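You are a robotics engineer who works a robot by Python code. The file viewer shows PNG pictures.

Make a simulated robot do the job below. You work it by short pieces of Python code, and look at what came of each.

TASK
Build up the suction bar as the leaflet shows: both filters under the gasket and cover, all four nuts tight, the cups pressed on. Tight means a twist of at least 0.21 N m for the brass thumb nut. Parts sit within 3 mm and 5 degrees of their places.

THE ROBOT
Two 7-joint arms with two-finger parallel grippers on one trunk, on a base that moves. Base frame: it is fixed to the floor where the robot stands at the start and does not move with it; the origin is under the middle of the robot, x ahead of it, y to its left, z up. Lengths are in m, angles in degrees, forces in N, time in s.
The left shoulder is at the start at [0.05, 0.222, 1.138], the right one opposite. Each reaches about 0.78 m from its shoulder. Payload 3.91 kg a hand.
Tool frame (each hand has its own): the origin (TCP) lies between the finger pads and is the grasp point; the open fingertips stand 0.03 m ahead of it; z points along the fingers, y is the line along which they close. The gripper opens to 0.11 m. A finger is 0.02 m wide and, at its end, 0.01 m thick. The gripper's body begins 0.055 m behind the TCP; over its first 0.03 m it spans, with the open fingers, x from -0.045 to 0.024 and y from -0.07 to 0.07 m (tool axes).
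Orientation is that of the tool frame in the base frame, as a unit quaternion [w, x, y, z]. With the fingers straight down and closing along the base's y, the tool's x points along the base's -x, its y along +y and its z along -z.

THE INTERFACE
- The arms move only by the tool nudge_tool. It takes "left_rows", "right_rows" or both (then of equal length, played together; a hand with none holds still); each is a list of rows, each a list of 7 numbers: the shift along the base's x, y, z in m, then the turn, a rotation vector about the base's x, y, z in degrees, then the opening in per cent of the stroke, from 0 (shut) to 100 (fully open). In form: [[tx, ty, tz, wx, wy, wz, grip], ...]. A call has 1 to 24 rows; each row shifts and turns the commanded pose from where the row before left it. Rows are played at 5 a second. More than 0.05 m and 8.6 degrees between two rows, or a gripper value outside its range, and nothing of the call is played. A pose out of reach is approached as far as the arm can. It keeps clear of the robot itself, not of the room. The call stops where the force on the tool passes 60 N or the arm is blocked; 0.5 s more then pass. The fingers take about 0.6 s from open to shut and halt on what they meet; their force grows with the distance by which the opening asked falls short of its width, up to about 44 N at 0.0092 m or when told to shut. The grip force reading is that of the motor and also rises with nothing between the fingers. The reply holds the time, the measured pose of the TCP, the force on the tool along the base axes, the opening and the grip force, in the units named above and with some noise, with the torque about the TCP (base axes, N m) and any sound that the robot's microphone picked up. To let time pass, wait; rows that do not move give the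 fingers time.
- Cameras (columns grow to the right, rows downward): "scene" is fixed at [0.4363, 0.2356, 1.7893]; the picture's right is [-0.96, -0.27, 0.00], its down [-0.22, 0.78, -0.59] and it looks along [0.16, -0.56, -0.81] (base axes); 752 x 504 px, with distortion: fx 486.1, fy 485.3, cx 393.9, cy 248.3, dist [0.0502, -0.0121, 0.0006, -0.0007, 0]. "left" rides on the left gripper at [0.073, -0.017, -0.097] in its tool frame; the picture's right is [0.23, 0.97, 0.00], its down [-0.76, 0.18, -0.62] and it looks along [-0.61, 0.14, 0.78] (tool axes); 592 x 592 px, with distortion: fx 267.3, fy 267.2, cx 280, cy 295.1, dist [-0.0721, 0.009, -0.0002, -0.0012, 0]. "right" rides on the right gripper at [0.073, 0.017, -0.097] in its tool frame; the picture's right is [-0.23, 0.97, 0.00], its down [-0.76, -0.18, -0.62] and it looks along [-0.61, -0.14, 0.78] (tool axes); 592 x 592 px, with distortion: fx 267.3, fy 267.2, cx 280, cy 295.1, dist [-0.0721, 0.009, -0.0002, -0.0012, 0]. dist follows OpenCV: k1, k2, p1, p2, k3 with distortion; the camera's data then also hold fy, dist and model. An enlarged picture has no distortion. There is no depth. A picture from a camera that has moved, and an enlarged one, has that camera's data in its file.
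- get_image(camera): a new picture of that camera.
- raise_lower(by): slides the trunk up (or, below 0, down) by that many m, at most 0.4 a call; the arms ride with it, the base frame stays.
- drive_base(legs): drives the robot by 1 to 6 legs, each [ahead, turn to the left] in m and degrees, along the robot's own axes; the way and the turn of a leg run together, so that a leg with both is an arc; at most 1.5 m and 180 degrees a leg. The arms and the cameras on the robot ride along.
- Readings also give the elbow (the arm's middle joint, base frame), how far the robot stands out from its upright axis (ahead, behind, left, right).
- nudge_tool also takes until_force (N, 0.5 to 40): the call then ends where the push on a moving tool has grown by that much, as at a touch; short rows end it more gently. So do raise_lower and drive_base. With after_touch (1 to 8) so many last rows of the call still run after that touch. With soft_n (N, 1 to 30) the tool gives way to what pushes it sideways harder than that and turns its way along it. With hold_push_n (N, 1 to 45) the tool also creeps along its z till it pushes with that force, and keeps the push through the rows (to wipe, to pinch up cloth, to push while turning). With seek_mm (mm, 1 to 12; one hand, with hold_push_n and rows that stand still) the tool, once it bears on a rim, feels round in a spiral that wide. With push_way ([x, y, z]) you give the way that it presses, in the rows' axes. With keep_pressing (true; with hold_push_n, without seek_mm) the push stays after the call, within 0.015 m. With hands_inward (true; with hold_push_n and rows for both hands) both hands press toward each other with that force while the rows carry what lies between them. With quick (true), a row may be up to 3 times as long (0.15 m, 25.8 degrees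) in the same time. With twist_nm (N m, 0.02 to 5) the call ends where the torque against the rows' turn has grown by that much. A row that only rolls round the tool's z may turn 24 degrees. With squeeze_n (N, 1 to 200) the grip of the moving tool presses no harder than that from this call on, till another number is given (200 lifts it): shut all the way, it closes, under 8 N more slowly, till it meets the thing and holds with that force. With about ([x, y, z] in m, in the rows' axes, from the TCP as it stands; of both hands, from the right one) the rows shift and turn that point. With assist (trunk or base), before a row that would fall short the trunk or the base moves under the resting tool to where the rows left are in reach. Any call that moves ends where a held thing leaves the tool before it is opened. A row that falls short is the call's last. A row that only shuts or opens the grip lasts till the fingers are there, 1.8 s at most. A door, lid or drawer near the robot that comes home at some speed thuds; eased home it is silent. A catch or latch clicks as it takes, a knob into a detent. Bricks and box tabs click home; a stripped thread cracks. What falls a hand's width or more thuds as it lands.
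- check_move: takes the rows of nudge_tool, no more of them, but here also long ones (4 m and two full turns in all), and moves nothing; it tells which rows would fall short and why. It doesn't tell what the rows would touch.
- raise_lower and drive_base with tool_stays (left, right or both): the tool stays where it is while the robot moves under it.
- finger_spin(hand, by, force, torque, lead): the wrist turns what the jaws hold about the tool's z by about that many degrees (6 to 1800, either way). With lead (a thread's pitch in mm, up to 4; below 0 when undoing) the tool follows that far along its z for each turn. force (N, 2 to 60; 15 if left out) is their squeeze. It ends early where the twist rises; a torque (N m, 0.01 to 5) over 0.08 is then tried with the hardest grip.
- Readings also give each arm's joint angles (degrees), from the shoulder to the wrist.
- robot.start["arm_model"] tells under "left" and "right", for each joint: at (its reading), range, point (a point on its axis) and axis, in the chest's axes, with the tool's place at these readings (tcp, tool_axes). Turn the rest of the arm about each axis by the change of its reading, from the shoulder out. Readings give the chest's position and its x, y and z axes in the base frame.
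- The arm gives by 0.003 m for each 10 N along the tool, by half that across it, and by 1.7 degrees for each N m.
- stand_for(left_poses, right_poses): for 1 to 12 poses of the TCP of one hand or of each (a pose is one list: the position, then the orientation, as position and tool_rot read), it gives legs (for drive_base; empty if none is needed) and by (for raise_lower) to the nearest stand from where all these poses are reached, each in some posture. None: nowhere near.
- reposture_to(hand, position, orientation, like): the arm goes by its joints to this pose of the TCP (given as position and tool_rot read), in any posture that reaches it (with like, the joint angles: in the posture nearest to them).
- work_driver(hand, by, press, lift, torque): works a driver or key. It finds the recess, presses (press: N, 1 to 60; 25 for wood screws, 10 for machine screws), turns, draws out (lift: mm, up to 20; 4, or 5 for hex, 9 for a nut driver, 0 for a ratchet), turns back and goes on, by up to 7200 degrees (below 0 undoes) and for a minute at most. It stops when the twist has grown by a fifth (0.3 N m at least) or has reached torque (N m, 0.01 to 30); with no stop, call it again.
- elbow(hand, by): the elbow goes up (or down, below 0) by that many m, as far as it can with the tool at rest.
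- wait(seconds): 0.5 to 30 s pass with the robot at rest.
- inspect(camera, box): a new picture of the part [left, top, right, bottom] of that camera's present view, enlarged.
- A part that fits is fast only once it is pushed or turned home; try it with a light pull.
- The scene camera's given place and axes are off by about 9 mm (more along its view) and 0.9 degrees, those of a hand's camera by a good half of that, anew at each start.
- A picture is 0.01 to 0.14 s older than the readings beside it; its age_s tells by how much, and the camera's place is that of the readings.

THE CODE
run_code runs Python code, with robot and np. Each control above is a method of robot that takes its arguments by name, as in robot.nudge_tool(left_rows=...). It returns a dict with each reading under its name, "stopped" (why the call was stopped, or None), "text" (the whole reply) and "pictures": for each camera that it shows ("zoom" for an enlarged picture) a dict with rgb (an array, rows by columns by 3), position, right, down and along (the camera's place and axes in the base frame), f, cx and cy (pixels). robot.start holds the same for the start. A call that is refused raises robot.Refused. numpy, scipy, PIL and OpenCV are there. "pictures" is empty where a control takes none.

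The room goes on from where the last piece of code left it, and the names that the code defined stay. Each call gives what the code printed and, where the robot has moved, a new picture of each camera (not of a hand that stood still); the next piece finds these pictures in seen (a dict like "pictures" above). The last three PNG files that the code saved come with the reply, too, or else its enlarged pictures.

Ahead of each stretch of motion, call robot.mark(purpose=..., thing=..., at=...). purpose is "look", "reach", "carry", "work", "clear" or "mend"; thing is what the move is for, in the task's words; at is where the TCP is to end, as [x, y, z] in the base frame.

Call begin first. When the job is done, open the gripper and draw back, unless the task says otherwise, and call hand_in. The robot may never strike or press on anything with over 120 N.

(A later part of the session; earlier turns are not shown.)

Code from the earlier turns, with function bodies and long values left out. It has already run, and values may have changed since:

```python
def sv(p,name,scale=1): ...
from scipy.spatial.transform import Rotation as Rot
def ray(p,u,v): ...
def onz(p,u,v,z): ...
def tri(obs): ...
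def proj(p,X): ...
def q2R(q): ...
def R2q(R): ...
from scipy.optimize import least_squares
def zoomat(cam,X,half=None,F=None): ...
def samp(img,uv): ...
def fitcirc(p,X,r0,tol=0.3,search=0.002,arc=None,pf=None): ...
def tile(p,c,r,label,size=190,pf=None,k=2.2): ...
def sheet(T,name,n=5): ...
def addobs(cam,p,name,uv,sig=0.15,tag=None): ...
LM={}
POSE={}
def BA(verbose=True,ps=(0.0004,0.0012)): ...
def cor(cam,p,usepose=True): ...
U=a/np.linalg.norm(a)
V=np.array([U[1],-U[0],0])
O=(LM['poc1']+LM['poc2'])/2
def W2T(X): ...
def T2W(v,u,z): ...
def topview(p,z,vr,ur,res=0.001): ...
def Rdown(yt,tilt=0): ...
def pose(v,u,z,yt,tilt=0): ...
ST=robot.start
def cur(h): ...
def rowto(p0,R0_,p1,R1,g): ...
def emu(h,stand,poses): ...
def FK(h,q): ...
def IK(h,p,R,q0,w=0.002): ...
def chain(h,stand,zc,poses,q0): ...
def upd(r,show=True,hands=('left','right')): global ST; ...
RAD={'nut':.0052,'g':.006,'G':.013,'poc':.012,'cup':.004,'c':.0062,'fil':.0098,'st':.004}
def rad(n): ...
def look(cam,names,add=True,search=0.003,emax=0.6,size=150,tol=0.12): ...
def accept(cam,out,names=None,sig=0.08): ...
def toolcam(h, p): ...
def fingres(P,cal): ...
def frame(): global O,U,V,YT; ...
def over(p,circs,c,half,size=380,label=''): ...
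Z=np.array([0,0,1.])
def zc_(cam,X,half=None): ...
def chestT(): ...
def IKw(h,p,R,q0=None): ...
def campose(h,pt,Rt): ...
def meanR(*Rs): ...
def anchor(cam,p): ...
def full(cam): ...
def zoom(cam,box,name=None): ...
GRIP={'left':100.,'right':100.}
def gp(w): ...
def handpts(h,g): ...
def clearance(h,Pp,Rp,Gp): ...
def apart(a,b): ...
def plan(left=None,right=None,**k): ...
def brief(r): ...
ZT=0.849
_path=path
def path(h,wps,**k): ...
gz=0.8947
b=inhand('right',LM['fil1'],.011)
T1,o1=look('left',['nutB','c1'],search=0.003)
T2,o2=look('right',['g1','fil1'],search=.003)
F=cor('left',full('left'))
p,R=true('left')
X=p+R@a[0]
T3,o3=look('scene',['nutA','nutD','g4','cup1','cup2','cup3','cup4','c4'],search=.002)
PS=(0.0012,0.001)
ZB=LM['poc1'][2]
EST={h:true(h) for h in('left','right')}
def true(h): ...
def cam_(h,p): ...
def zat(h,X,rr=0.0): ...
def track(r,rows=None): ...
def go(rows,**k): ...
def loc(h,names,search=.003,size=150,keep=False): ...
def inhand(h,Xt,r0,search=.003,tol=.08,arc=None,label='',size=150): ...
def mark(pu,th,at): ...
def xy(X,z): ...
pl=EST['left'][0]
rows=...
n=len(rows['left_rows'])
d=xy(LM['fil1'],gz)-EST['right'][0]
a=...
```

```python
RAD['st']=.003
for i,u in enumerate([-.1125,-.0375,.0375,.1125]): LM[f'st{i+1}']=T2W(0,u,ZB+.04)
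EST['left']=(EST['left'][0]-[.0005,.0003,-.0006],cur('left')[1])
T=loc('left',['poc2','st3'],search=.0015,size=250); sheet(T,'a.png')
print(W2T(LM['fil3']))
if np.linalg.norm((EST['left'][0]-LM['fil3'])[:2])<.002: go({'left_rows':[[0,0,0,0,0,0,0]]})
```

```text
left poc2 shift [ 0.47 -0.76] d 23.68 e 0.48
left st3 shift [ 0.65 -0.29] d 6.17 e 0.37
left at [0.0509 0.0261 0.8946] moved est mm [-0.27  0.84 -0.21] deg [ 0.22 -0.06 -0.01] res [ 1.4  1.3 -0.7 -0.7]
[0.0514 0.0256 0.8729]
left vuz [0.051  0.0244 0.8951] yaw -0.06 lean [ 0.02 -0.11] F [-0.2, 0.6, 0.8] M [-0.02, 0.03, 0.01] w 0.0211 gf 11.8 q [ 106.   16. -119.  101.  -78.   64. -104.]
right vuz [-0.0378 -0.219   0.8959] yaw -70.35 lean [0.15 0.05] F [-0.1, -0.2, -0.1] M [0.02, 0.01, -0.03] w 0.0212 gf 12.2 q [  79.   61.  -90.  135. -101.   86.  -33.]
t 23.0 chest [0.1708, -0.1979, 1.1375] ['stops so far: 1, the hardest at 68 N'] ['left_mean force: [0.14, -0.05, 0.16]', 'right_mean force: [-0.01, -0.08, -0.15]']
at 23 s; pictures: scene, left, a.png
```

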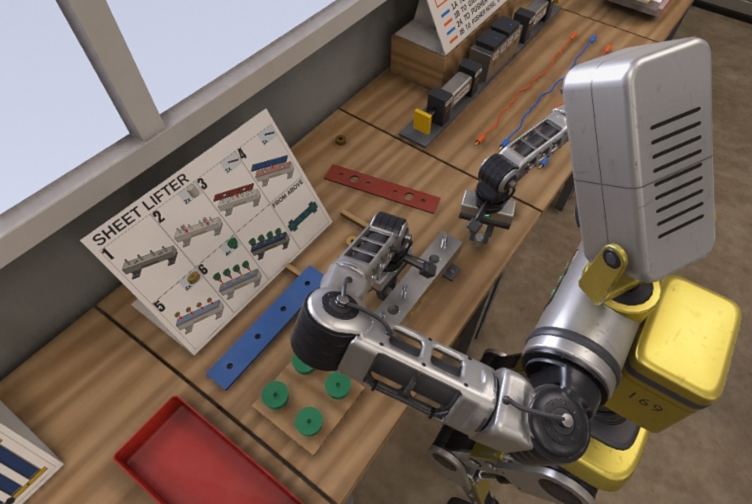

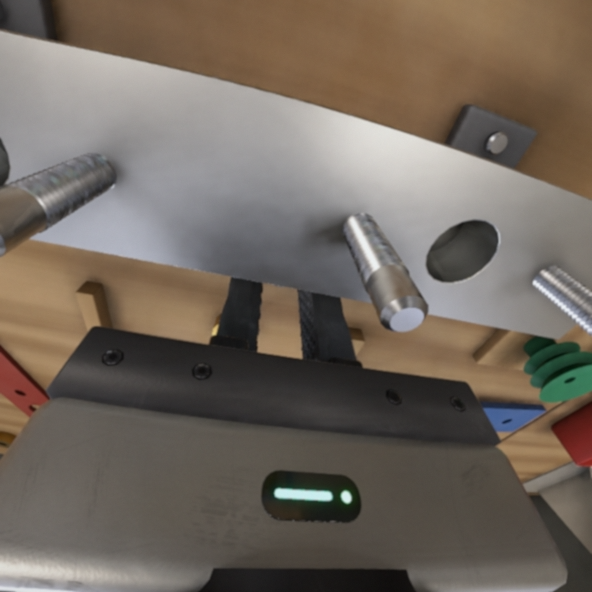

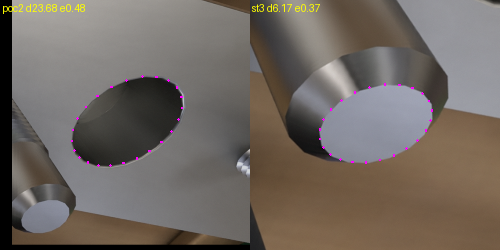

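```python
pl=EST['left'][0];pr=EST['right'][0]
rows=plan(left=[(xy(pl,.985),None,None),(xy(pl,1.015)+.012*U-.004*V,Rdown(20),None),(xy(LM['poc2'],1.012),Rdown(75),None)],
          right=[(xy(pr,.96),None,None),(T2W(-.02,-.195,1.02),Rdown(-75),None)],step=.025)
if plan.ok:
    mark('carry','filter',xy(LM['poc2'],ZB+.032)); go(rows)
    T=loc('left',['poc2','st3','st2'],search=.002,size=250); a=inhand('left',[0,0,.0208],.0095,size=250,search=.002); sheet(T+[a[2]],'a.png')
```

```text
left rows 16 clear [16. 25. 44. 68. 91. 28. 40. 50. 55. 55. 24. 24. 24. 23. 23. 22. 22.]
right rows 16 clear [ 16.  20.  27.  36.  45.  54.  63.  72.  81.  90.  98. 106. 115. 123. 131. 138. 141.]
hands apart min 48.0
every row is in reach
left vuz [0.0008 0.0762 1.0117] yaw 74.9 lean [ 0.01 -0.32] F [0.8, 0.2, 0.8] M [0.02, 0.04, 0.01] w 0.0211 gf 12.7 q [ 130.   27. -122.  117.  -61.   66.  -34.]
right vuz [-0.02   -0.1944  1.0216] yaw -75.13 lean [0.15 0.05] F [0.4, 0.9, 0.0] M [0.02, 0.02, 0.02] w 0.0212 gf 12.5 q [ 96.  54. -80. 129. -78.  99. -26.]
t 26.7 chest [0.1709, -0.1979, 1.1377] ['stops so far: 1, the hardest at 68 N'] []
left poc2 shift [-1.22  0.18] d 23.78 e 0.86
left st3 shift [-1.41  0.35] d 6.12 e 0.1
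st2 out of view
left at [0.0015 0.0748 1.0124] moved est mm [ 1.12 -0.88  0.43] deg [0.02 0.01 0.02] res [ 0.8  0.5 -0.6 -0.3]
left  tool mm [-0.32  0.16 20.8 ] d 18.93 e 0.84
at 27 s; pictures: scene, right, left, a.png
```

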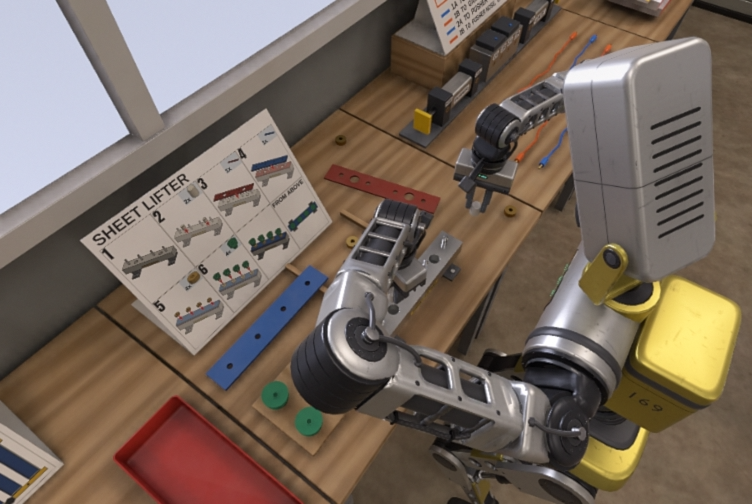

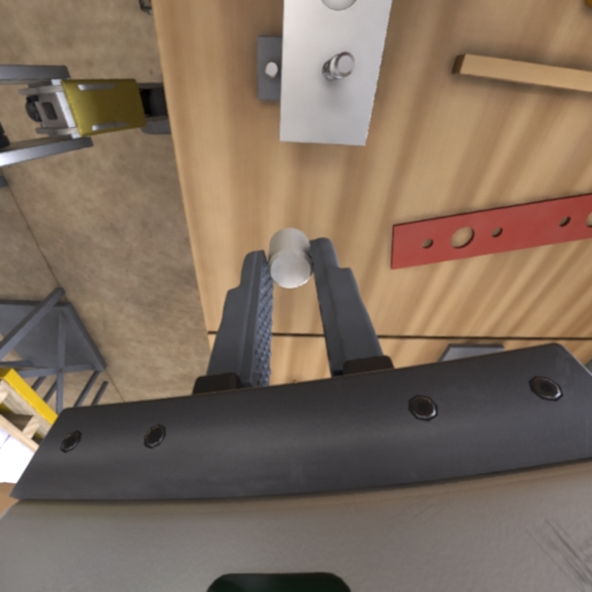

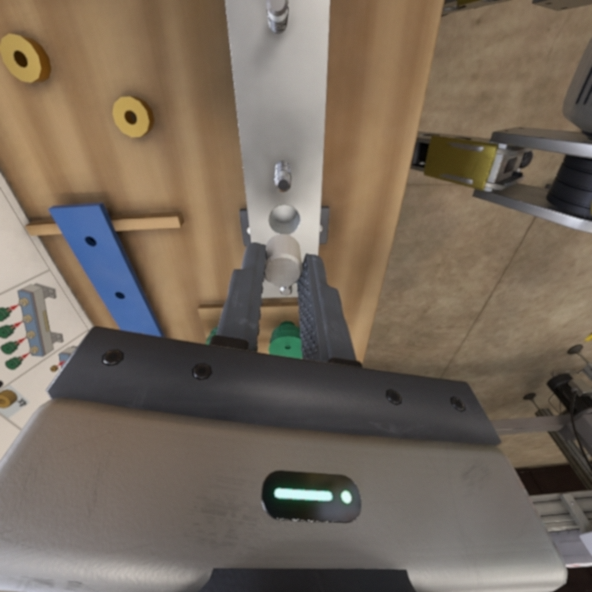

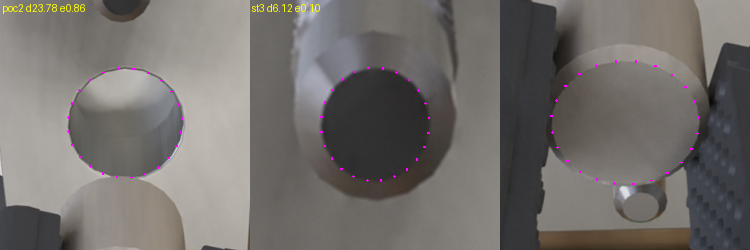

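```python
def down(h,dz,per=.004,g=None):
    n=max(1,int(np.ceil(abs(dz)/per))); return {h+'_rows':[[0,0,float(-dz/n),0,0,0,GRIP[h] if g is None else g]]*n}
R=Rdown(75); tgt=LM['poc2']-R@np.array([a[0][0],a[0][1],0])
rows=plan(left=[(xy(tgt,.995),R,None),(xy(tgt,ZB+.0457+.004),None,None)],step=.018)
if plan.ok:
    go(rows); r=go(down('left',EST['left'][0][2]-(ZB+.032)),until_force=4)
```

```text
left rows 4 clear [ 23.  15.   1. -13. -20.]
hands apart min 52.0
every row is in reach
left vuz [-0.0002  0.0735  0.9695] yaw 74.75 lean [-0.34  0.31] F [0.1, 0.2, 0.3] M [0.02, 0.0, -0.01] w 0.0211 gf 12.8 q [ 127.   24. -126.  118.  -66.   61.  -31.]
right vuz [-0.02   -0.1942  1.0214] yaw -74.8 lean [ 0.1  -0.05] F [0.2, -0.3, -0.3] M [0.0, 0.0, -0.02] w 0.0212 gf 12.5 q [ 96.  54. -80. 129. -78.  99. -26.]
t 27.9 chest [0.1697, -0.1984, 1.1381] ['stops so far: 1, the hardest at 68 N'] []
left vuz [-0.0018  0.0762  0.9525] yaw 74.75 lean [-0.34  0.31] F [0.0, -1.1, 1.3] M [0.0, -0.04, -0.02] w 0.0211 gf 13.1 q [ 125.   24. -127.  118.  -68.   59.  -30.]
right vuz [-0.02   -0.1942  1.0214] yaw -74.8 lean [ 0.1  -0.05] F [0.3, -0.1, -0.3] M [-0.01, -0.03, 0.01] w 0.0212 gf 12.6 q [ 96.  54. -80. 129. -78.  99. -26.]
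t 29.3 chest [0.1696, -0.1984, 1.1381] ['stops so far: 1, the hardest at 68 N'] []
at 29 s; pictures: scene, left
```

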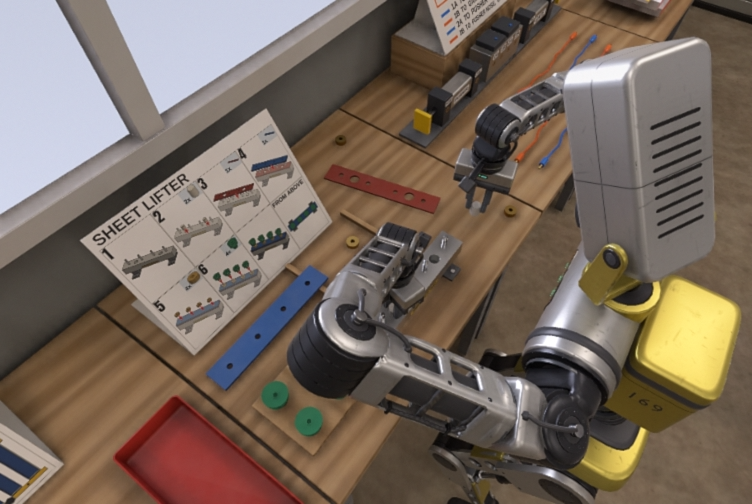

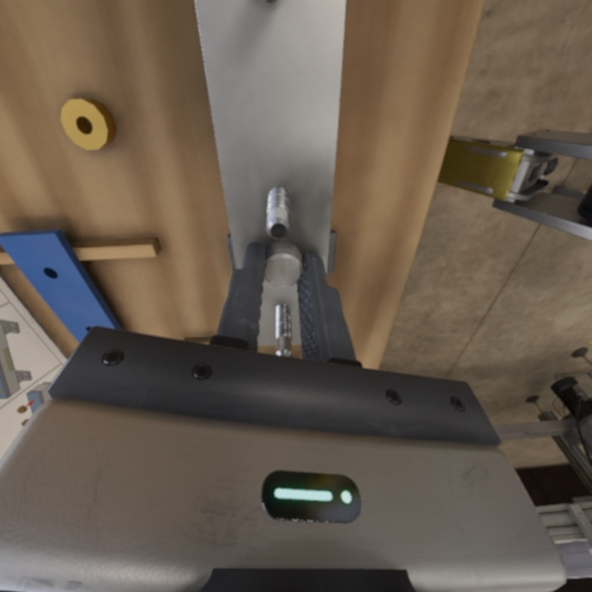

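```python
CC=(LM['c1']+LM['c4'])/2
mark('clear','filter',xy(LM['poc2'],1.01))
go({'left_rows':[[0,0,0,0,0,0,gp(.032)]]})
pl=EST['left'][0];pr=EST['right'][0]
Wl=[(xy(pl,1.015),None,None),(xy(CC,.985),Rdown(90),gp(.078))]
Wr=[(xy(LM['poc1'],1.012),Rdown(-75),None)]
rows=plan(left=Wl,right=Wr,step=.03)
if plan.ok:
    mark('carry','filter',xy(LM['poc1'],ZB+.032)); go(rows)
    T=loc('right',['poc1','st2','g1','g2'],search=.002,size=200); a=inhand('right',[0,0,.0208],.0095,size=200,search=.002); sheet(T+[a[2]],'a.png')
    z=zoom('scene',[340,220,500,370],'b.png')
```

```text
left vuz [-0.002   0.076   0.9525] yaw 74.75 lean [-0.25  0.23] F [-1.2, 0.0, 3.0] M [-0.01, -0.04, 0.01] w 0.0318 gf 0.1 q [ 125.   24. -127.  118.  -68.   59.  -30.]
right vuz [-0.0203 -0.1942  1.0214] yaw -74.8 lean [ 0.1  -0.05] F [-0.1, -0.4, -0.1] M [-0.02, -0.03, 0.0] w 0.0212 gf 12.9 q [ 96.  54. -80. 129. -78.  99. -26.]
t 29.8 chest [0.1694, -0.1983, 1.1381] ['stops so far: 1, the hardest at 68 N'] ['left_mean force: [-1.3, 1.4, 2.94]', 'right_mean force: [-0.01, -0.12, -0.18]']
left rows 13 clear [-38. -27.  -5.  16.  22.  19.  46.  98. 120. 116. 113. 110. 107. 106.]
right rows 13 clear [141. 141. 140.  59.  58.  58.  27.  26.  25.  25.  24.  23.  23.  22.]
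hands apart min 38.0
every row is in reach
left vuz [0.2015 0.2233 0.9864] yaw 89.93 lean [0. 0.] F [0.0, -0.4, -0.6] M [0.06, 0.02, -0.02] w 0.0789 gf 0.0 q [ 111.   28. -124.   65.  -63.   78.  -64.]
right vuz [ 0.0006 -0.0751  1.0125] yaw -74.8 lean [ 0.1  -0.05] F [-0.6, -0.1, 0.2] M [-0.02, -0.02, 0.0] w 0.0212 gf 12.7 q [ 95.  28. -83. 115. -82.  97. -15.]
t 33.0 chest [0.1699, -0.1974, 1.1402] ['stops so far: 1, the hardest at 68 N'] []
right poc1 shift [-0.37 -1.12] d 23.75 e 0.47
right st2 shift [-0.41 -1.51] d 6.11 e 0.14
right g1 shift [-0.71 -0.44] d 11.88 e 0.16
right g2 shift [-0.98 -0.46] d 11.89 e 0.14
right at [ 0.0005 -0.0734  1.013 ] moved est mm [0.89 1.47 0.88] deg [-0.04  0.02 -0.05] res [ 0.1  1.1  0.1 -0.8 -0.2  0.1 -0.2  0.2]
right  tool mm [-0.05 -0.2  20.8 ] d 19.12 e 1.25
at 33 s; pictures: scene, right, left, a.png, b.png
```

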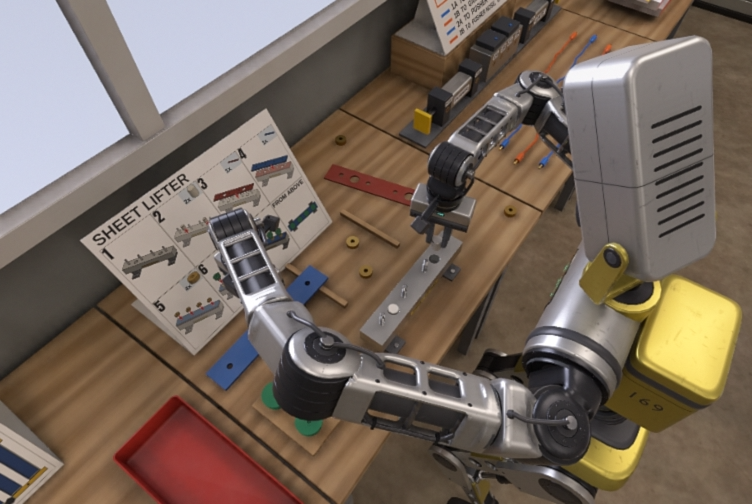

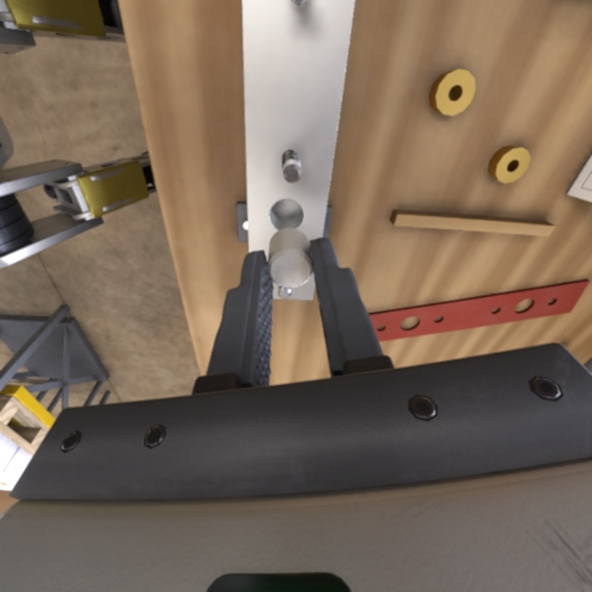

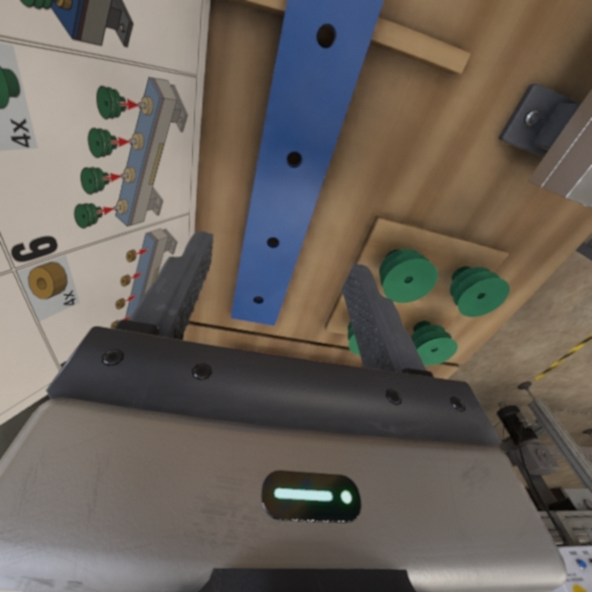

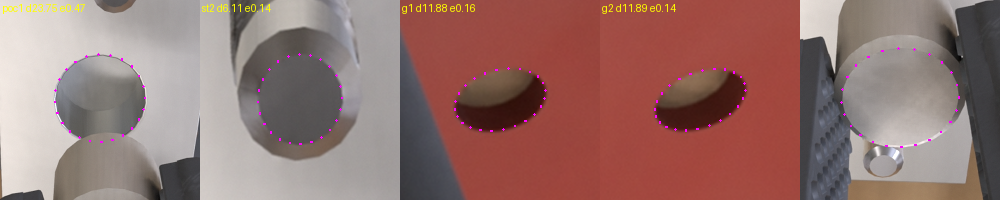

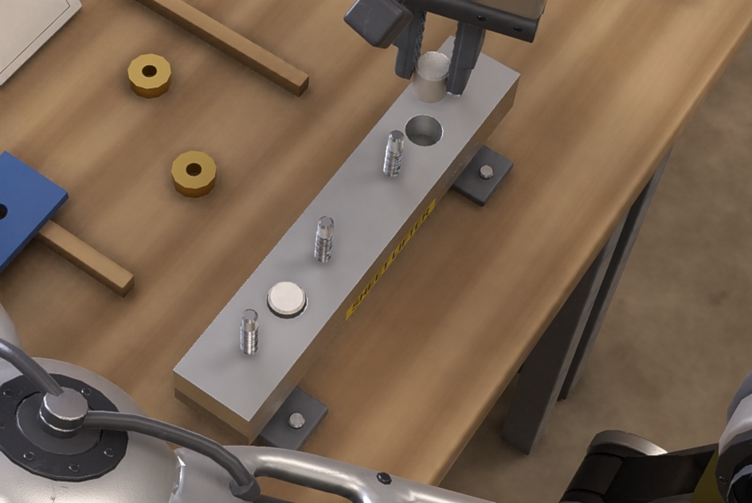

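```python
R=Rdown(-75); tgt=LM['poc1']-R@np.array([a[0][0],a[0][1],0])
rows=plan(right=[(xy(tgt,.995),R,None),(xy(tgt,ZB+.0457+.004),None,None)],step=.016)
if plan.ok:
    go(rows); r=go(down('right',EST['right'][0][2]-(ZB+.0335)),until_force=4)
    sheet(loc('right',['st2','nutB'],search=.002,size=200)+[inhand('right',[0,0,.0208],.0095,size=200,search=.002)[2]],'a.png')
```

```text
right rows 5 clear [ 23.  18.   8.  -5. -15. -20.]
hands apart min 193.0
every row is in reach
left vuz [0.2015 0.2234 0.9865] yaw 89.93 lean [0.16 0.03] F [-0.2, 0.7, 0.4] M [0.0, -0.02, 0.02] w 0.0789 gf 0.2 q [ 111.   28. -124.   65.  -63.   78.  -64.]
right vuz [ 0.001  -0.0791  0.9677] yaw -75.29 lean [-0.14  0.46] F [0.2, -0.3, -0.5] M [0.02, 0.01, 0.0] w 0.0212 gf 12.8 q [ 90.  30. -86. 117. -88.  93. -14.]
t 34.4 chest [0.1699, -0.1974, 1.1402] ['stops so far: 1, the hardest at 68 N'] []
left vuz [0.2015 0.2233 0.9864] yaw 89.93 lean [0.16 0.03] F [-0.1, -0.7, 0.0] M [0.03, -0.01, 0.0] w 0.0789 gf 0.1 q [ 111.   28. -124.   65.  -63.   78.  -64.]
right vuz [-0.0008 -0.0775  0.9553] yaw -75.29 lean [-0.14  0.46] F [0.3, 0.1, 0.3] M [0.01, 0.03, 0.02] w 0.0212 gf 13.0 q [ 89.  29. -88. 117. -90.  92. -14.]
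t 35.5 chest [0.17, -0.1974, 1.1402] ['stops so far: 1, the hardest at 68 N'] []
right st2 shift [ 0.95 -2.18] d 5.96 e 0.48
right nutB shift [-0.39 -2.58] d 10.43 e 0.12
right at [-0.0005 -0.0761  0.9551] moved est mm [-0.11  2.91  1.45] deg [-0.05 -0.08 -0.07] res [-0.3 -0.3  0.5  0.6]
right  tool mm [ 0.09 -0.16 20.8 ] d 18.93 e 0.99
at 36 s; pictures: scene, right, a.png
```

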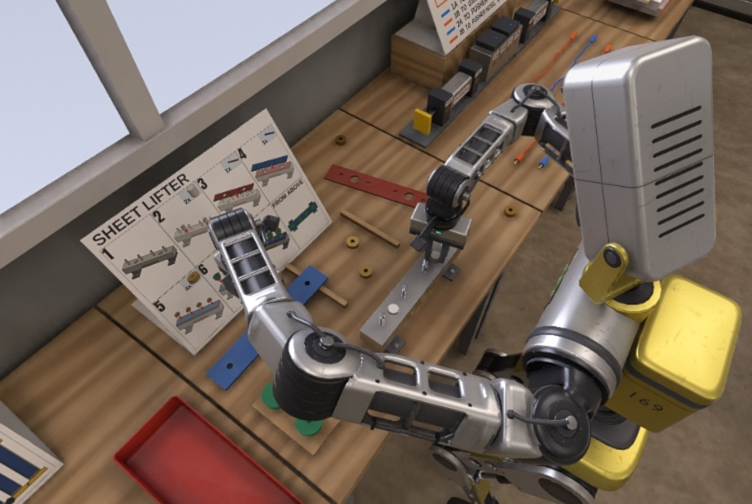

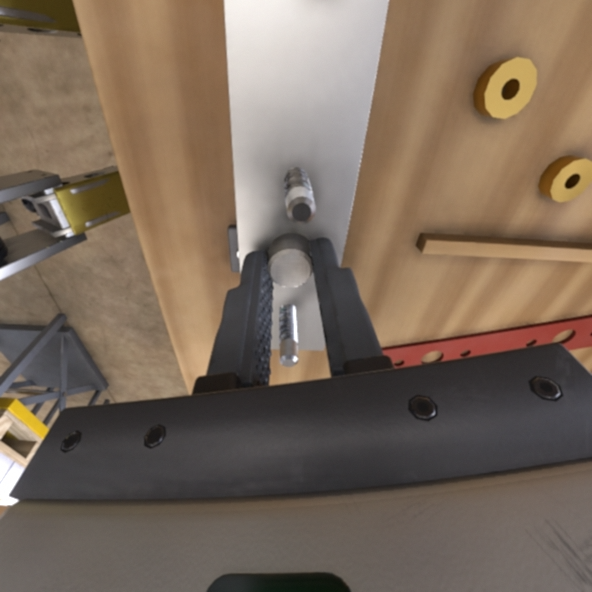

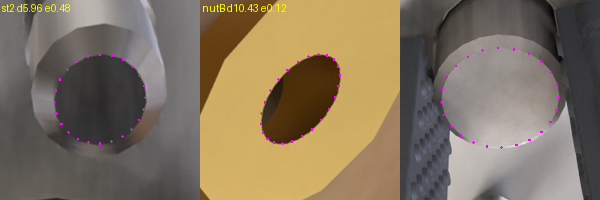

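```python
GC=(LM['g1']+LM['g4'])/2; ga=LM['g4']-LM['g1']; gy=np.degrees(np.arctan2(ga@U,ga@V)); print(W2T(GC),gy)
mark('clear','filter',xy(LM['poc1'],1.01))
go({'right_rows':[[0,0,0,0,0,0,gp(.032)]]})
pr=EST['right'][0]
rows=plan(right=[(xy(pr,1.012),None,None),(xy(GC,.985)-.03*V,Rdown(gy-8),gp(.07)),(xy(GC,.94),Rdown(gy),gp(.076))],step=.03)
if plan.ok:
    mark('reach','gasket',xy(GC,ZT+.031)); go(rows)
    T=loc('right',['G1','g2','g3','G2','g4'],search=.004,size=200); sheet(T,'a.png')
    z=zoom('scene',[340,220,500,370],'b.png')
```

```text
[ 0.2455 -0.222   0.8525] 13.686206855456806
left vuz [0.2015 0.2233 0.9864] yaw 89.93 lean [0.16 0.03] F [0.2, -0.2, -0.1] M [0.0, 0.03, 0.0] w 0.0789 gf 0.0 q [ 111.   28. -124.   65.  -63.   78.  -64.]
right vuz [ 0.     -0.0788  0.9547] yaw -75.29 lean [-0.14  0.46] F [-0.4, -0.4, -0.3] M [0.0, -0.02, -0.02] w 0.0319 gf 0.0 q [ 89.  30. -88. 117. -90.  92. -15.]
t 36.1 chest [0.1699, -0.1974, 1.1402] ['stops so far: 1, the hardest at 68 N'] ['left_mean force: [0.27, 0.04, -0.02]', 'right_mean force: [-0.02, 0.02, -0.24]']
right rows 17 clear [-35. -23.  -1.  17.  19.  17.  45. 123. 121. 118. 116. 114. 111. 109. 104.  89.  70.  61.]
hands apart min 190.0
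every row is in reach
left vuz [0.2016 0.2231 0.9865] yaw 89.93 lean [0.16 0.03] F [0.2, -0.5, 0.1] M [-0.01, 0.0, -0.03] w 0.0789 gf 0.1 q [ 111.   28. -124.   65.  -63.   78.  -64.]
right vuz [ 0.2443 -0.2265  0.9368] yaw 13.79 lean [0.41 0.24] F [-1.0, -0.9, 0.6] M [0.01, -0.02, -0.01] w 0.0748 gf 0.0 q [  87.   27.  -86.   55.  -94.   90. -163.]
t 39.9 chest [0.1702, -0.1984, 1.1387] ['stops so far: 1, the hardest at 68 N'] []
right G1 shift [ 0.56 -1.17] d 25.33 e 0.32
right g2 shift [ 0.23 -1.09] d 11.97 e 0.22
right g3 shift [-0.1  -0.91] d 11.95 e 0.2
right G2 shift [-0.2  -0.69] d 25.4 e 0.3
right g4 shift [-0.35 -0.59] d 11.94 e 0.17
right at [ 0.2439 -0.2256  0.9375] moved est mm [-0.09  1.03  0.74] deg [ 0.    0.02 -0.18] res [ 0.5 -0.7  0.4  0.9  0.1  0.3 -0.8 -0.1 -0.8 -0.2]
at 40 s; pictures: scene, right, a.png, b.png
```

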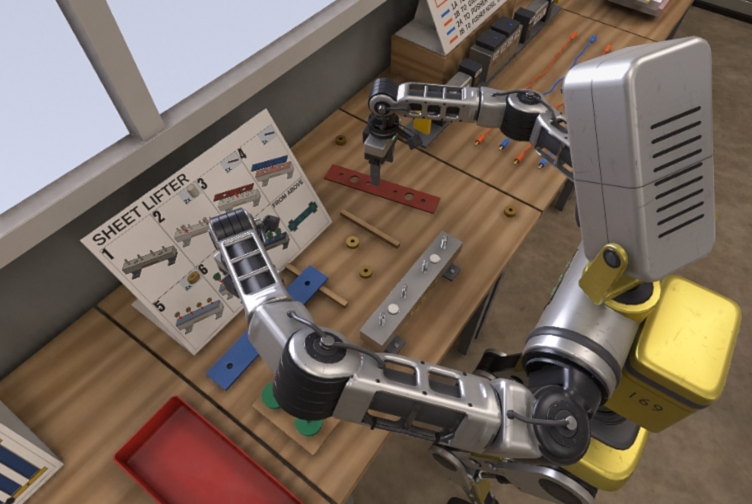

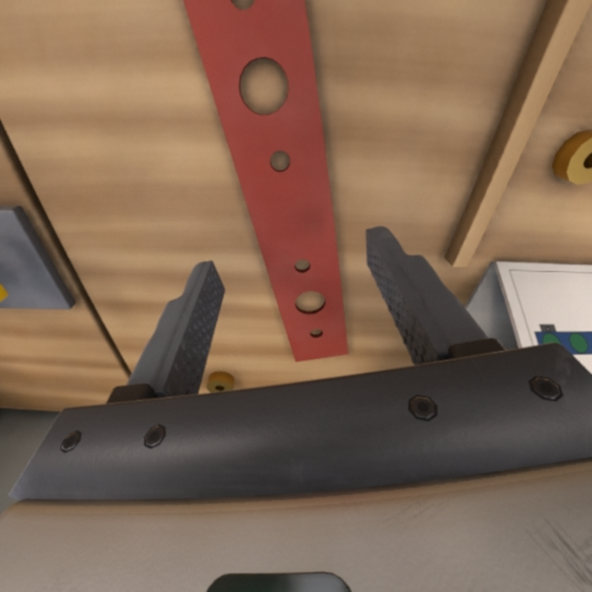

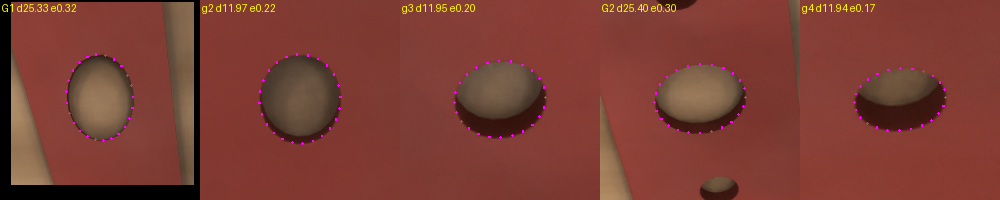

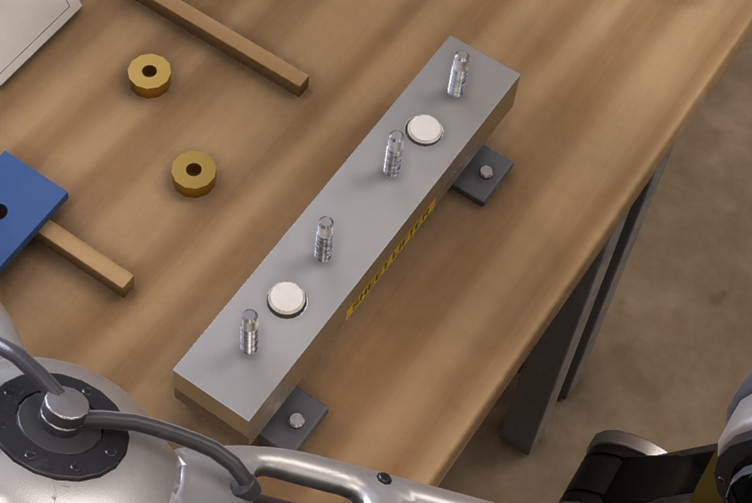

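```python
accept('right',loc.out)
rows=plan(right=[(xy(GC,.91),Rdown(gy),gp(.07)),(xy(GC,ZT+.038),None,None)],step=.016)
if plan.ok:
    go(rows); T=loc('right',['g2','g3','G2'],search=.003,size=200); sheet(T,'a.png'); print(W2T(GC))
```

```text
right rows 5 clear [58. 52. 41. 26. 14.  8.]
hands apart min 263.0
every row is in reach
left vuz [0.2014 0.2233 0.9865] yaw 89.93 lean [0.16 0.03] F [0.1, 0.1, -0.3] M [-0.03, -0.02, 0.0] w 0.0789 gf 0.0 q [ 111.   28. -124.   65.  -63.   78.  -64.]
right vuz [ 0.2447 -0.2204  0.887 ] yaw 13.79 lean [ 0.03 -0.11] F [0.3, 0.8, -0.2] M [0.03, 0.0, -0.01] w 0.0685 gf 0.1 q [  82.   25.  -87.   52.  -95.   86. -164.]
t 41.3 chest [0.1702, -0.1983, 1.1387] ['stops so far: 1, the hardest at 68 N'] []
right g2 shift [-0.56 -2.51] d 11.98 e 0.31
right g3 shift [-0.75 -2.74] d 11.96 e 0.23
right G2 shift [-0.85 -2.71] d 25.4 e 0.36
right at [ 0.2458 -0.2191  0.8874] moved est mm [1.3  2.28 0.36] deg [0.   0.   0.04] res [-0.5  0.1  0.8 -0.1  0.  -0. ]
[ 0.2455 -0.222   0.8525]
at 41 s; pictures: scene, right, a.png
```

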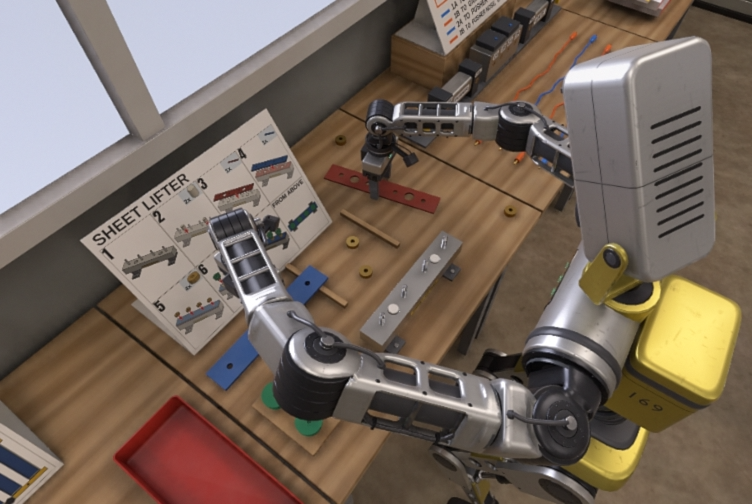

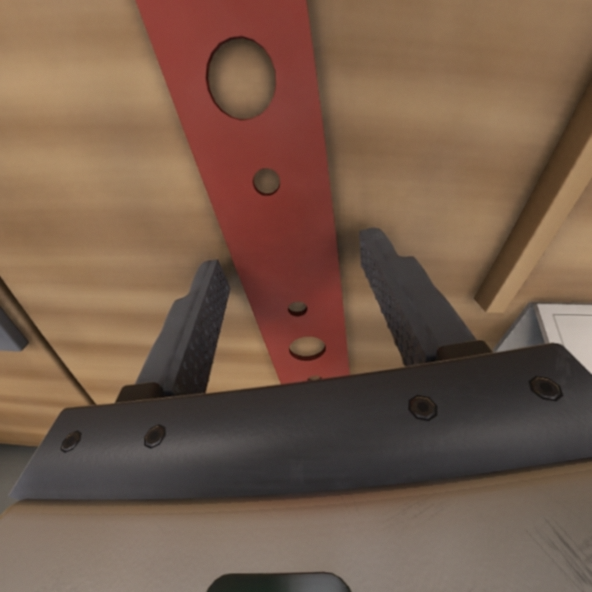

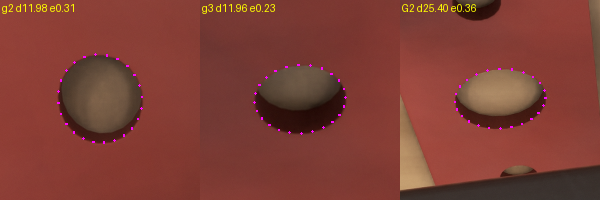

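```python
accept('right',loc.out)
d=-.0022*U
rows={'right_rows':[[float(d[0]),float(d[1]),-.002,0,0,0,GRIP['right']]]+[[0,0,-.0012,0,0,0,GRIP['right']]]*7}
r=go(rows,until_force=2.5)
T=loc('right',['g2','g3','G2'],search=.003,size=200); sheet(T,'a.png')
```

```text
left vuz [0.2014 0.2233 0.9864] yaw 89.93 lean [0.16 0.03] F [0.6, 0.0, -0.3] M [-0.03, 0.01, 0.0] w 0.0789 gf 0.0 q [ 111.   28. -124.   65.  -63.   78.  -64.]
right vuz [ 0.2476 -0.2211  0.8801] yaw 13.79 lean [0. 0.] F [0.9, -0.3, 0.7] M [0.04, -0.02, 0.01] w 0.0685 gf 0.0 q [  82.   24.  -87.   51.  -95.   85. -165.]
t 43.7 chest [0.1702, -0.1983, 1.1387] ['stops so far: 1, the hardest at 68 N', "stopped in row 8 (right hand): the force on the tool changed by as much as was asked; the commanded pose now lies on the row's line, as far along as the tool got"] []
right g2 shift [-1.48  0.02] d 11.82 e 0.3
right g3 shift [-2.64 -0.36] d 11.78 e 0.23
right G2 shift [-3.18 -0.34] d 25.09 e 0.37
right at [ 0.2472 -0.2212  0.8793] moved est mm [ 0.96 -0.3   1.72] deg [-0. -0.  0.] res [-0.2 -0.1  0.8  0.2 -0.6  0. ]
at 44 s; pictures: scene, right, a.png
```

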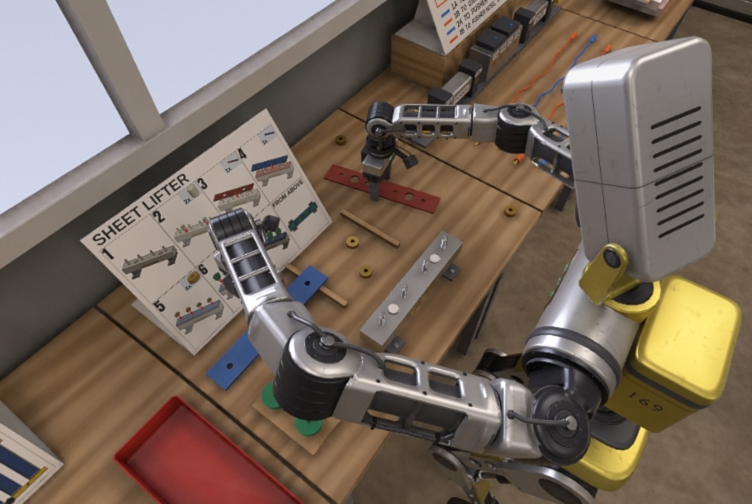

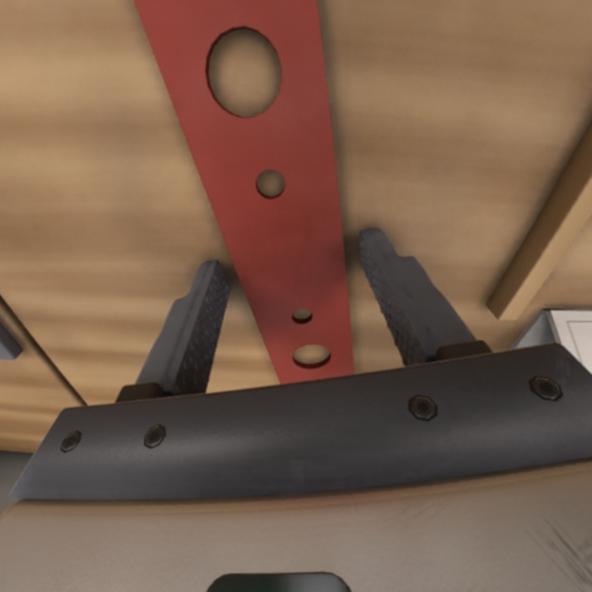

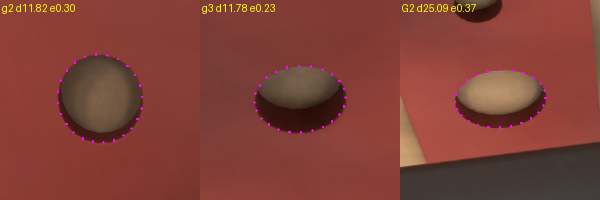

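```python
go({'right_rows':[[0,0,.0002,0,0,0,gp(.062)],[0,0,0,0,0,0,0]]},squeeze_n=30)
if ST['right_grip_width']>.045:
    mark('carry','gasket',xy(O,ZB+.031))
    pr=EST['right'][0]; rows=plan(right=[(pr+.06*Z,None,None)],step=.02); go(rows)
    H=[inhand('right',[x+.002,0,.0265],r_,size=250) for x,r_ in[(.075,.0127),(.0375,.006),(-.0375,.006),(-.075,.0127)]]; sheet([a[2] for a in H],'a.png')
```

```text
left vuz [0.2013 0.2233 0.9866] yaw 89.93 lean [0.16 0.03] F [-0.5, 0.9, -0.4] M [0.01, 0.0, -0.01] w 0.0789 gf 0.2 q [ 111.   28. -124.   65.  -63.   78.  -64.]
right vuz [ 0.2476 -0.2211  0.8801] yaw 13.79 lean [0. 0.] F [-0.2, -0.6, 1.0] M [0.07, -0.03, -0.01] w 0.053 gf 23.8 q [  82.   24.  -87.   51.  -95.   85. -165.]
t 44.6 chest [0.1701, -0.1982, 1.1387] ['stops so far: 1, the hardest at 68 N'] []
right rows 5 clear [ 1.  8. 22. 39. 54. 61.]
hands apart min 258.0
every row is in reach
left vuz [0.2015 0.2233 0.9865] yaw 89.93 lean [0.16 0.03] F [-0.2, -0.2, -1.0] M [0.0, -0.01, 0.0] w 0.0789 gf 0.0 q [ 111.   28. -124.   65.  -63.   78.  -64.]
right vuz [ 0.2481 -0.2208  0.9414] yaw 13.79 lean [0. 0.] F [-1.2, -0.3, 0.0] M [0.02, 0.02, 0.03] w 0.0529 gf 26.3 q [  87.   25.  -86.   53.  -94.   91. -164.]
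t 46.0 chest [0.1702, -0.1983, 1.1387] ['stops so far: 1, the hardest at 68 N'] []
right  tool mm [76.41  0.42 26.5 ] d 24.23 e 0.31
right  tool mm [39.33 -0.06 26.5 ] d 11.88 e 1.55
right  tool mm [-35.36  -0.22  26.5 ] d 11.96 e 0.45
right  tool mm [-72.75  -0.31  26.5 ] d 25.36 e 0.66
at 46 s; pictures: scene, right, a.png
```

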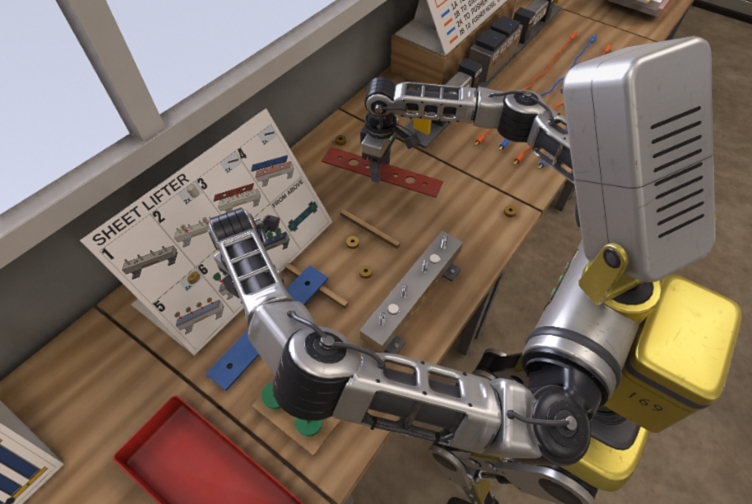

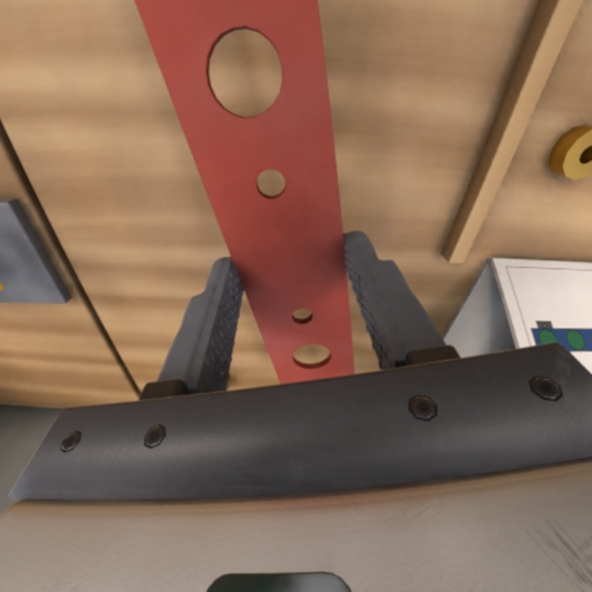

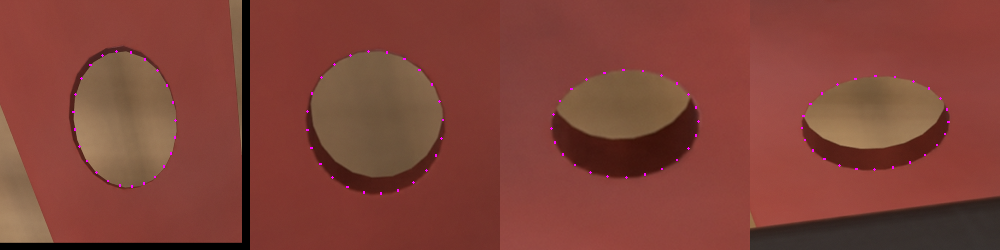

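```python
gc_t=np.array([.002,-.00014,0]); R=Rdown(-90.12); tgt=O-R@gc_t; pr=EST['right'][0]
rows=plan(right=[(xy(pr,1.01)-.03*V+.02*U,Rdown(0),None),(xy(tgt,1.025),R,None),(xy(tgt,1.0),None,None)],step=.028,astep=7)
if plan.ok:
    go(rows); T=loc('right',['nutB','nutC'],search=.004,size=250)
    H=[inhand('right',[x+.002,0,.0265],r_,size=250) for x,r_ in[(.0375,.006),(-.0375,.006)]]; sheet(T+[a[2] for a in H],'a.png')
    z=zoom('scene',[340,200,500,350],'b.png')
```

```text
right rows 19 clear [ 61.  70.  89. 113. 128. 132. 133. 135. 136. 137. 138. 139. 114. 116.  62.  63.  34.  31.  21.  10.]
hands apart min 126.0
every row is in reach
left vuz [0.2015 0.2233 0.9864] yaw 89.93 lean [0.16 0.03] F [-1.2, -0.1, 0.2] M [-0.03, 0.01, 0.0] w 0.0789 gf 0.0 q [ 111.   28. -124.   65.  -63.   78.  -64.]
right vuz [-0.     -0.0023  1.0016] yaw -90.07 lean [-0.19  0.13] F [0.0, 0.5, -0.9] M [-0.04, -0.02, 0.0] w 0.0529 gf 26.2 q [ 94.  14. -84. 106. -84.  96.   4.]
t 50.2 chest [0.1703, -0.1983, 1.1387] ['stops so far: 1, the hardest at 68 N'] []
right nutB shift [-0.17 -0.89] d 10.5 e 0.12
right nutC shift [-0.3  -0.52] d 10.44 e 0.11
right at [ 0.     -0.0011  1.0007] moved est mm [0.28 0.96 0.38] deg [-0.   -0.01 -0.04] res [ 0.1 -0.8 -0.1  0.9]
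right  tool mm [40.1   0.22 26.5 ] d 10.71 e 2.0
right  tool mm [-35.37  -0.21  26.5 ] d 11.94 e 0.67
at 50 s; pictures: scene, right, a.png, b.png
```

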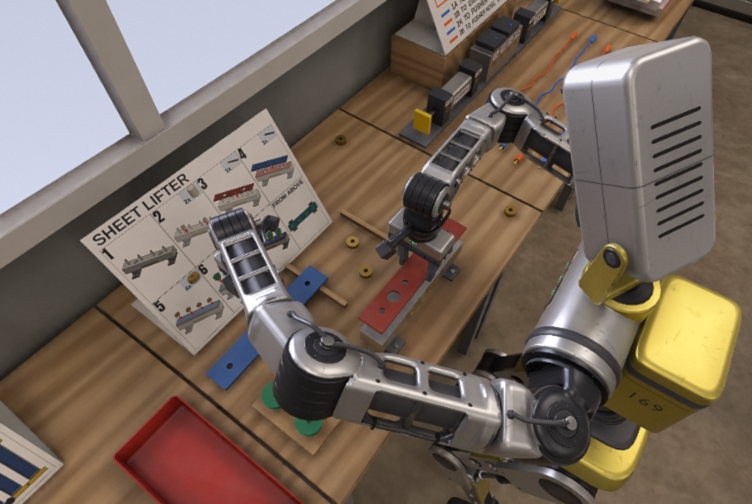

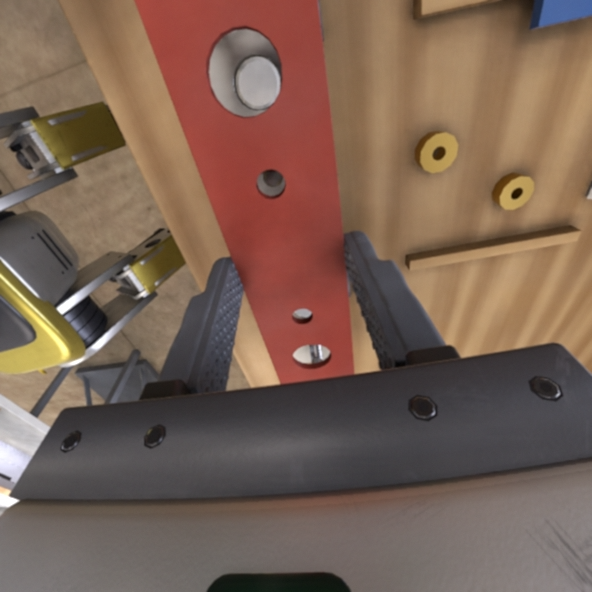

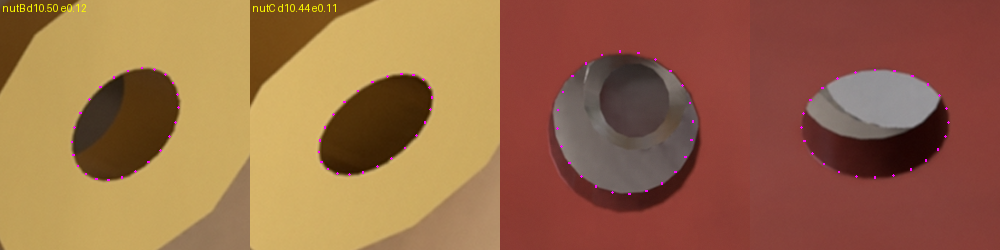

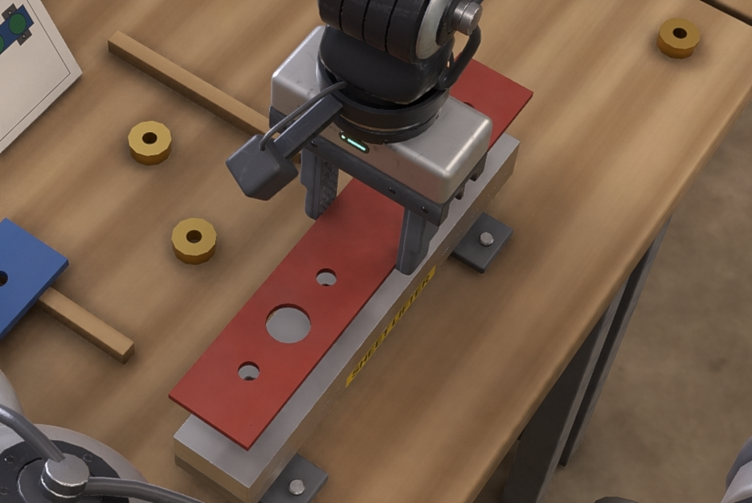

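```python
T=loc('right',['nutB','nutC','st3'],search=.001,size=250)
p,R=EST['right']; e=W2T(p+R@(gc_t+[0,0,.0285])); ax=R@np.array([1,.002,0]); print('centre',e,'yaw err',np.degrees(np.arctan2(-(ax@V),ax@U)))
d=-.7*(e[0]*V+e[1]*U)
rows={'right_rows':[[float(d[0]),float(d[1]),-.004,0,0,0,0]]+[[0,0,-.004,0,0,0,0]]+[[0,0,-.003,0,0,0,0]]*4}
r=go(rows,until_force=4)
T=loc('right',['nutB','nutC','st3','st2'],search=.002,size=250); sheet(T,'a.png')
p,R=EST['right']; e=W2T(p+R@(gc_t+[0,0,.0285])); ax=R@np.array([1,.002,0]); print('centre',e,'yaw err',np.degrees(np.arctan2(-(ax@V),ax@U)))
```

```text
right nutB shift [ 0.03 -0.13] d 10.52 e 0.11
right nutC shift [-0.02  0.14] d 10.47 e 0.1
right st3 shift [ 0.08 -0.31] d 6.12 e 0.16
right at [-0.0001 -0.0007  1.0008] moved est mm [-0.    0.37  0.13] deg [-0.03  0.   -0.06] res [ 0.  -0.2 -0.1  0.7  0.  -0.2]
centre [-0.0003  0.0013  0.9723] yaw err -0.2863092758309422
left vuz [0.2016 0.2232 0.9864] yaw 89.93 lean [0.16 0.03] F [0.8, -1.0, -0.8] M [0.04, 0.01, 0.01] w 0.0789 gf 0.0 q [ 111.   28. -124.   65.  -63.   78.  -64.]
right vuz [-0.0001 -0.0021  0.9789] yaw -90.07 lean [-0.28  0.2 ] F [-0.2, -0.2, -1.2] M [-0.04, 0.0, 0.02] w 0.0529 gf 25.9 q [ 91.  14. -86. 106. -87.  94.   4.]
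t 51.8 chest [0.1703, -0.1983, 1.1387] ['stops so far: 1, the hardest at 68 N'] []
right nutB shift [-0.18  0.02] d 10.59 e 0.11
right nutC shift [0.11 0.08] d 10.53 e 0.1
right st3 shift [-0.87 -0.3 ] d 6.22 e 0.16
right st2 shift [-0.77 -1.13] d 6.27 e 0.33
right at [ 0.0007 -0.0018  0.9793] moved est mm [ 0.61 -0.25 -1.15] deg [-0.07 -0.02 -0.09] res [-0.1  0.1  0.2  0.9 -0.2 -0.2  0.2 -0.5]
centre [0.0005 0.0003 0.9508] yaw err -0.27181033532263754
at 52 s; pictures: scene, right, a.png
```

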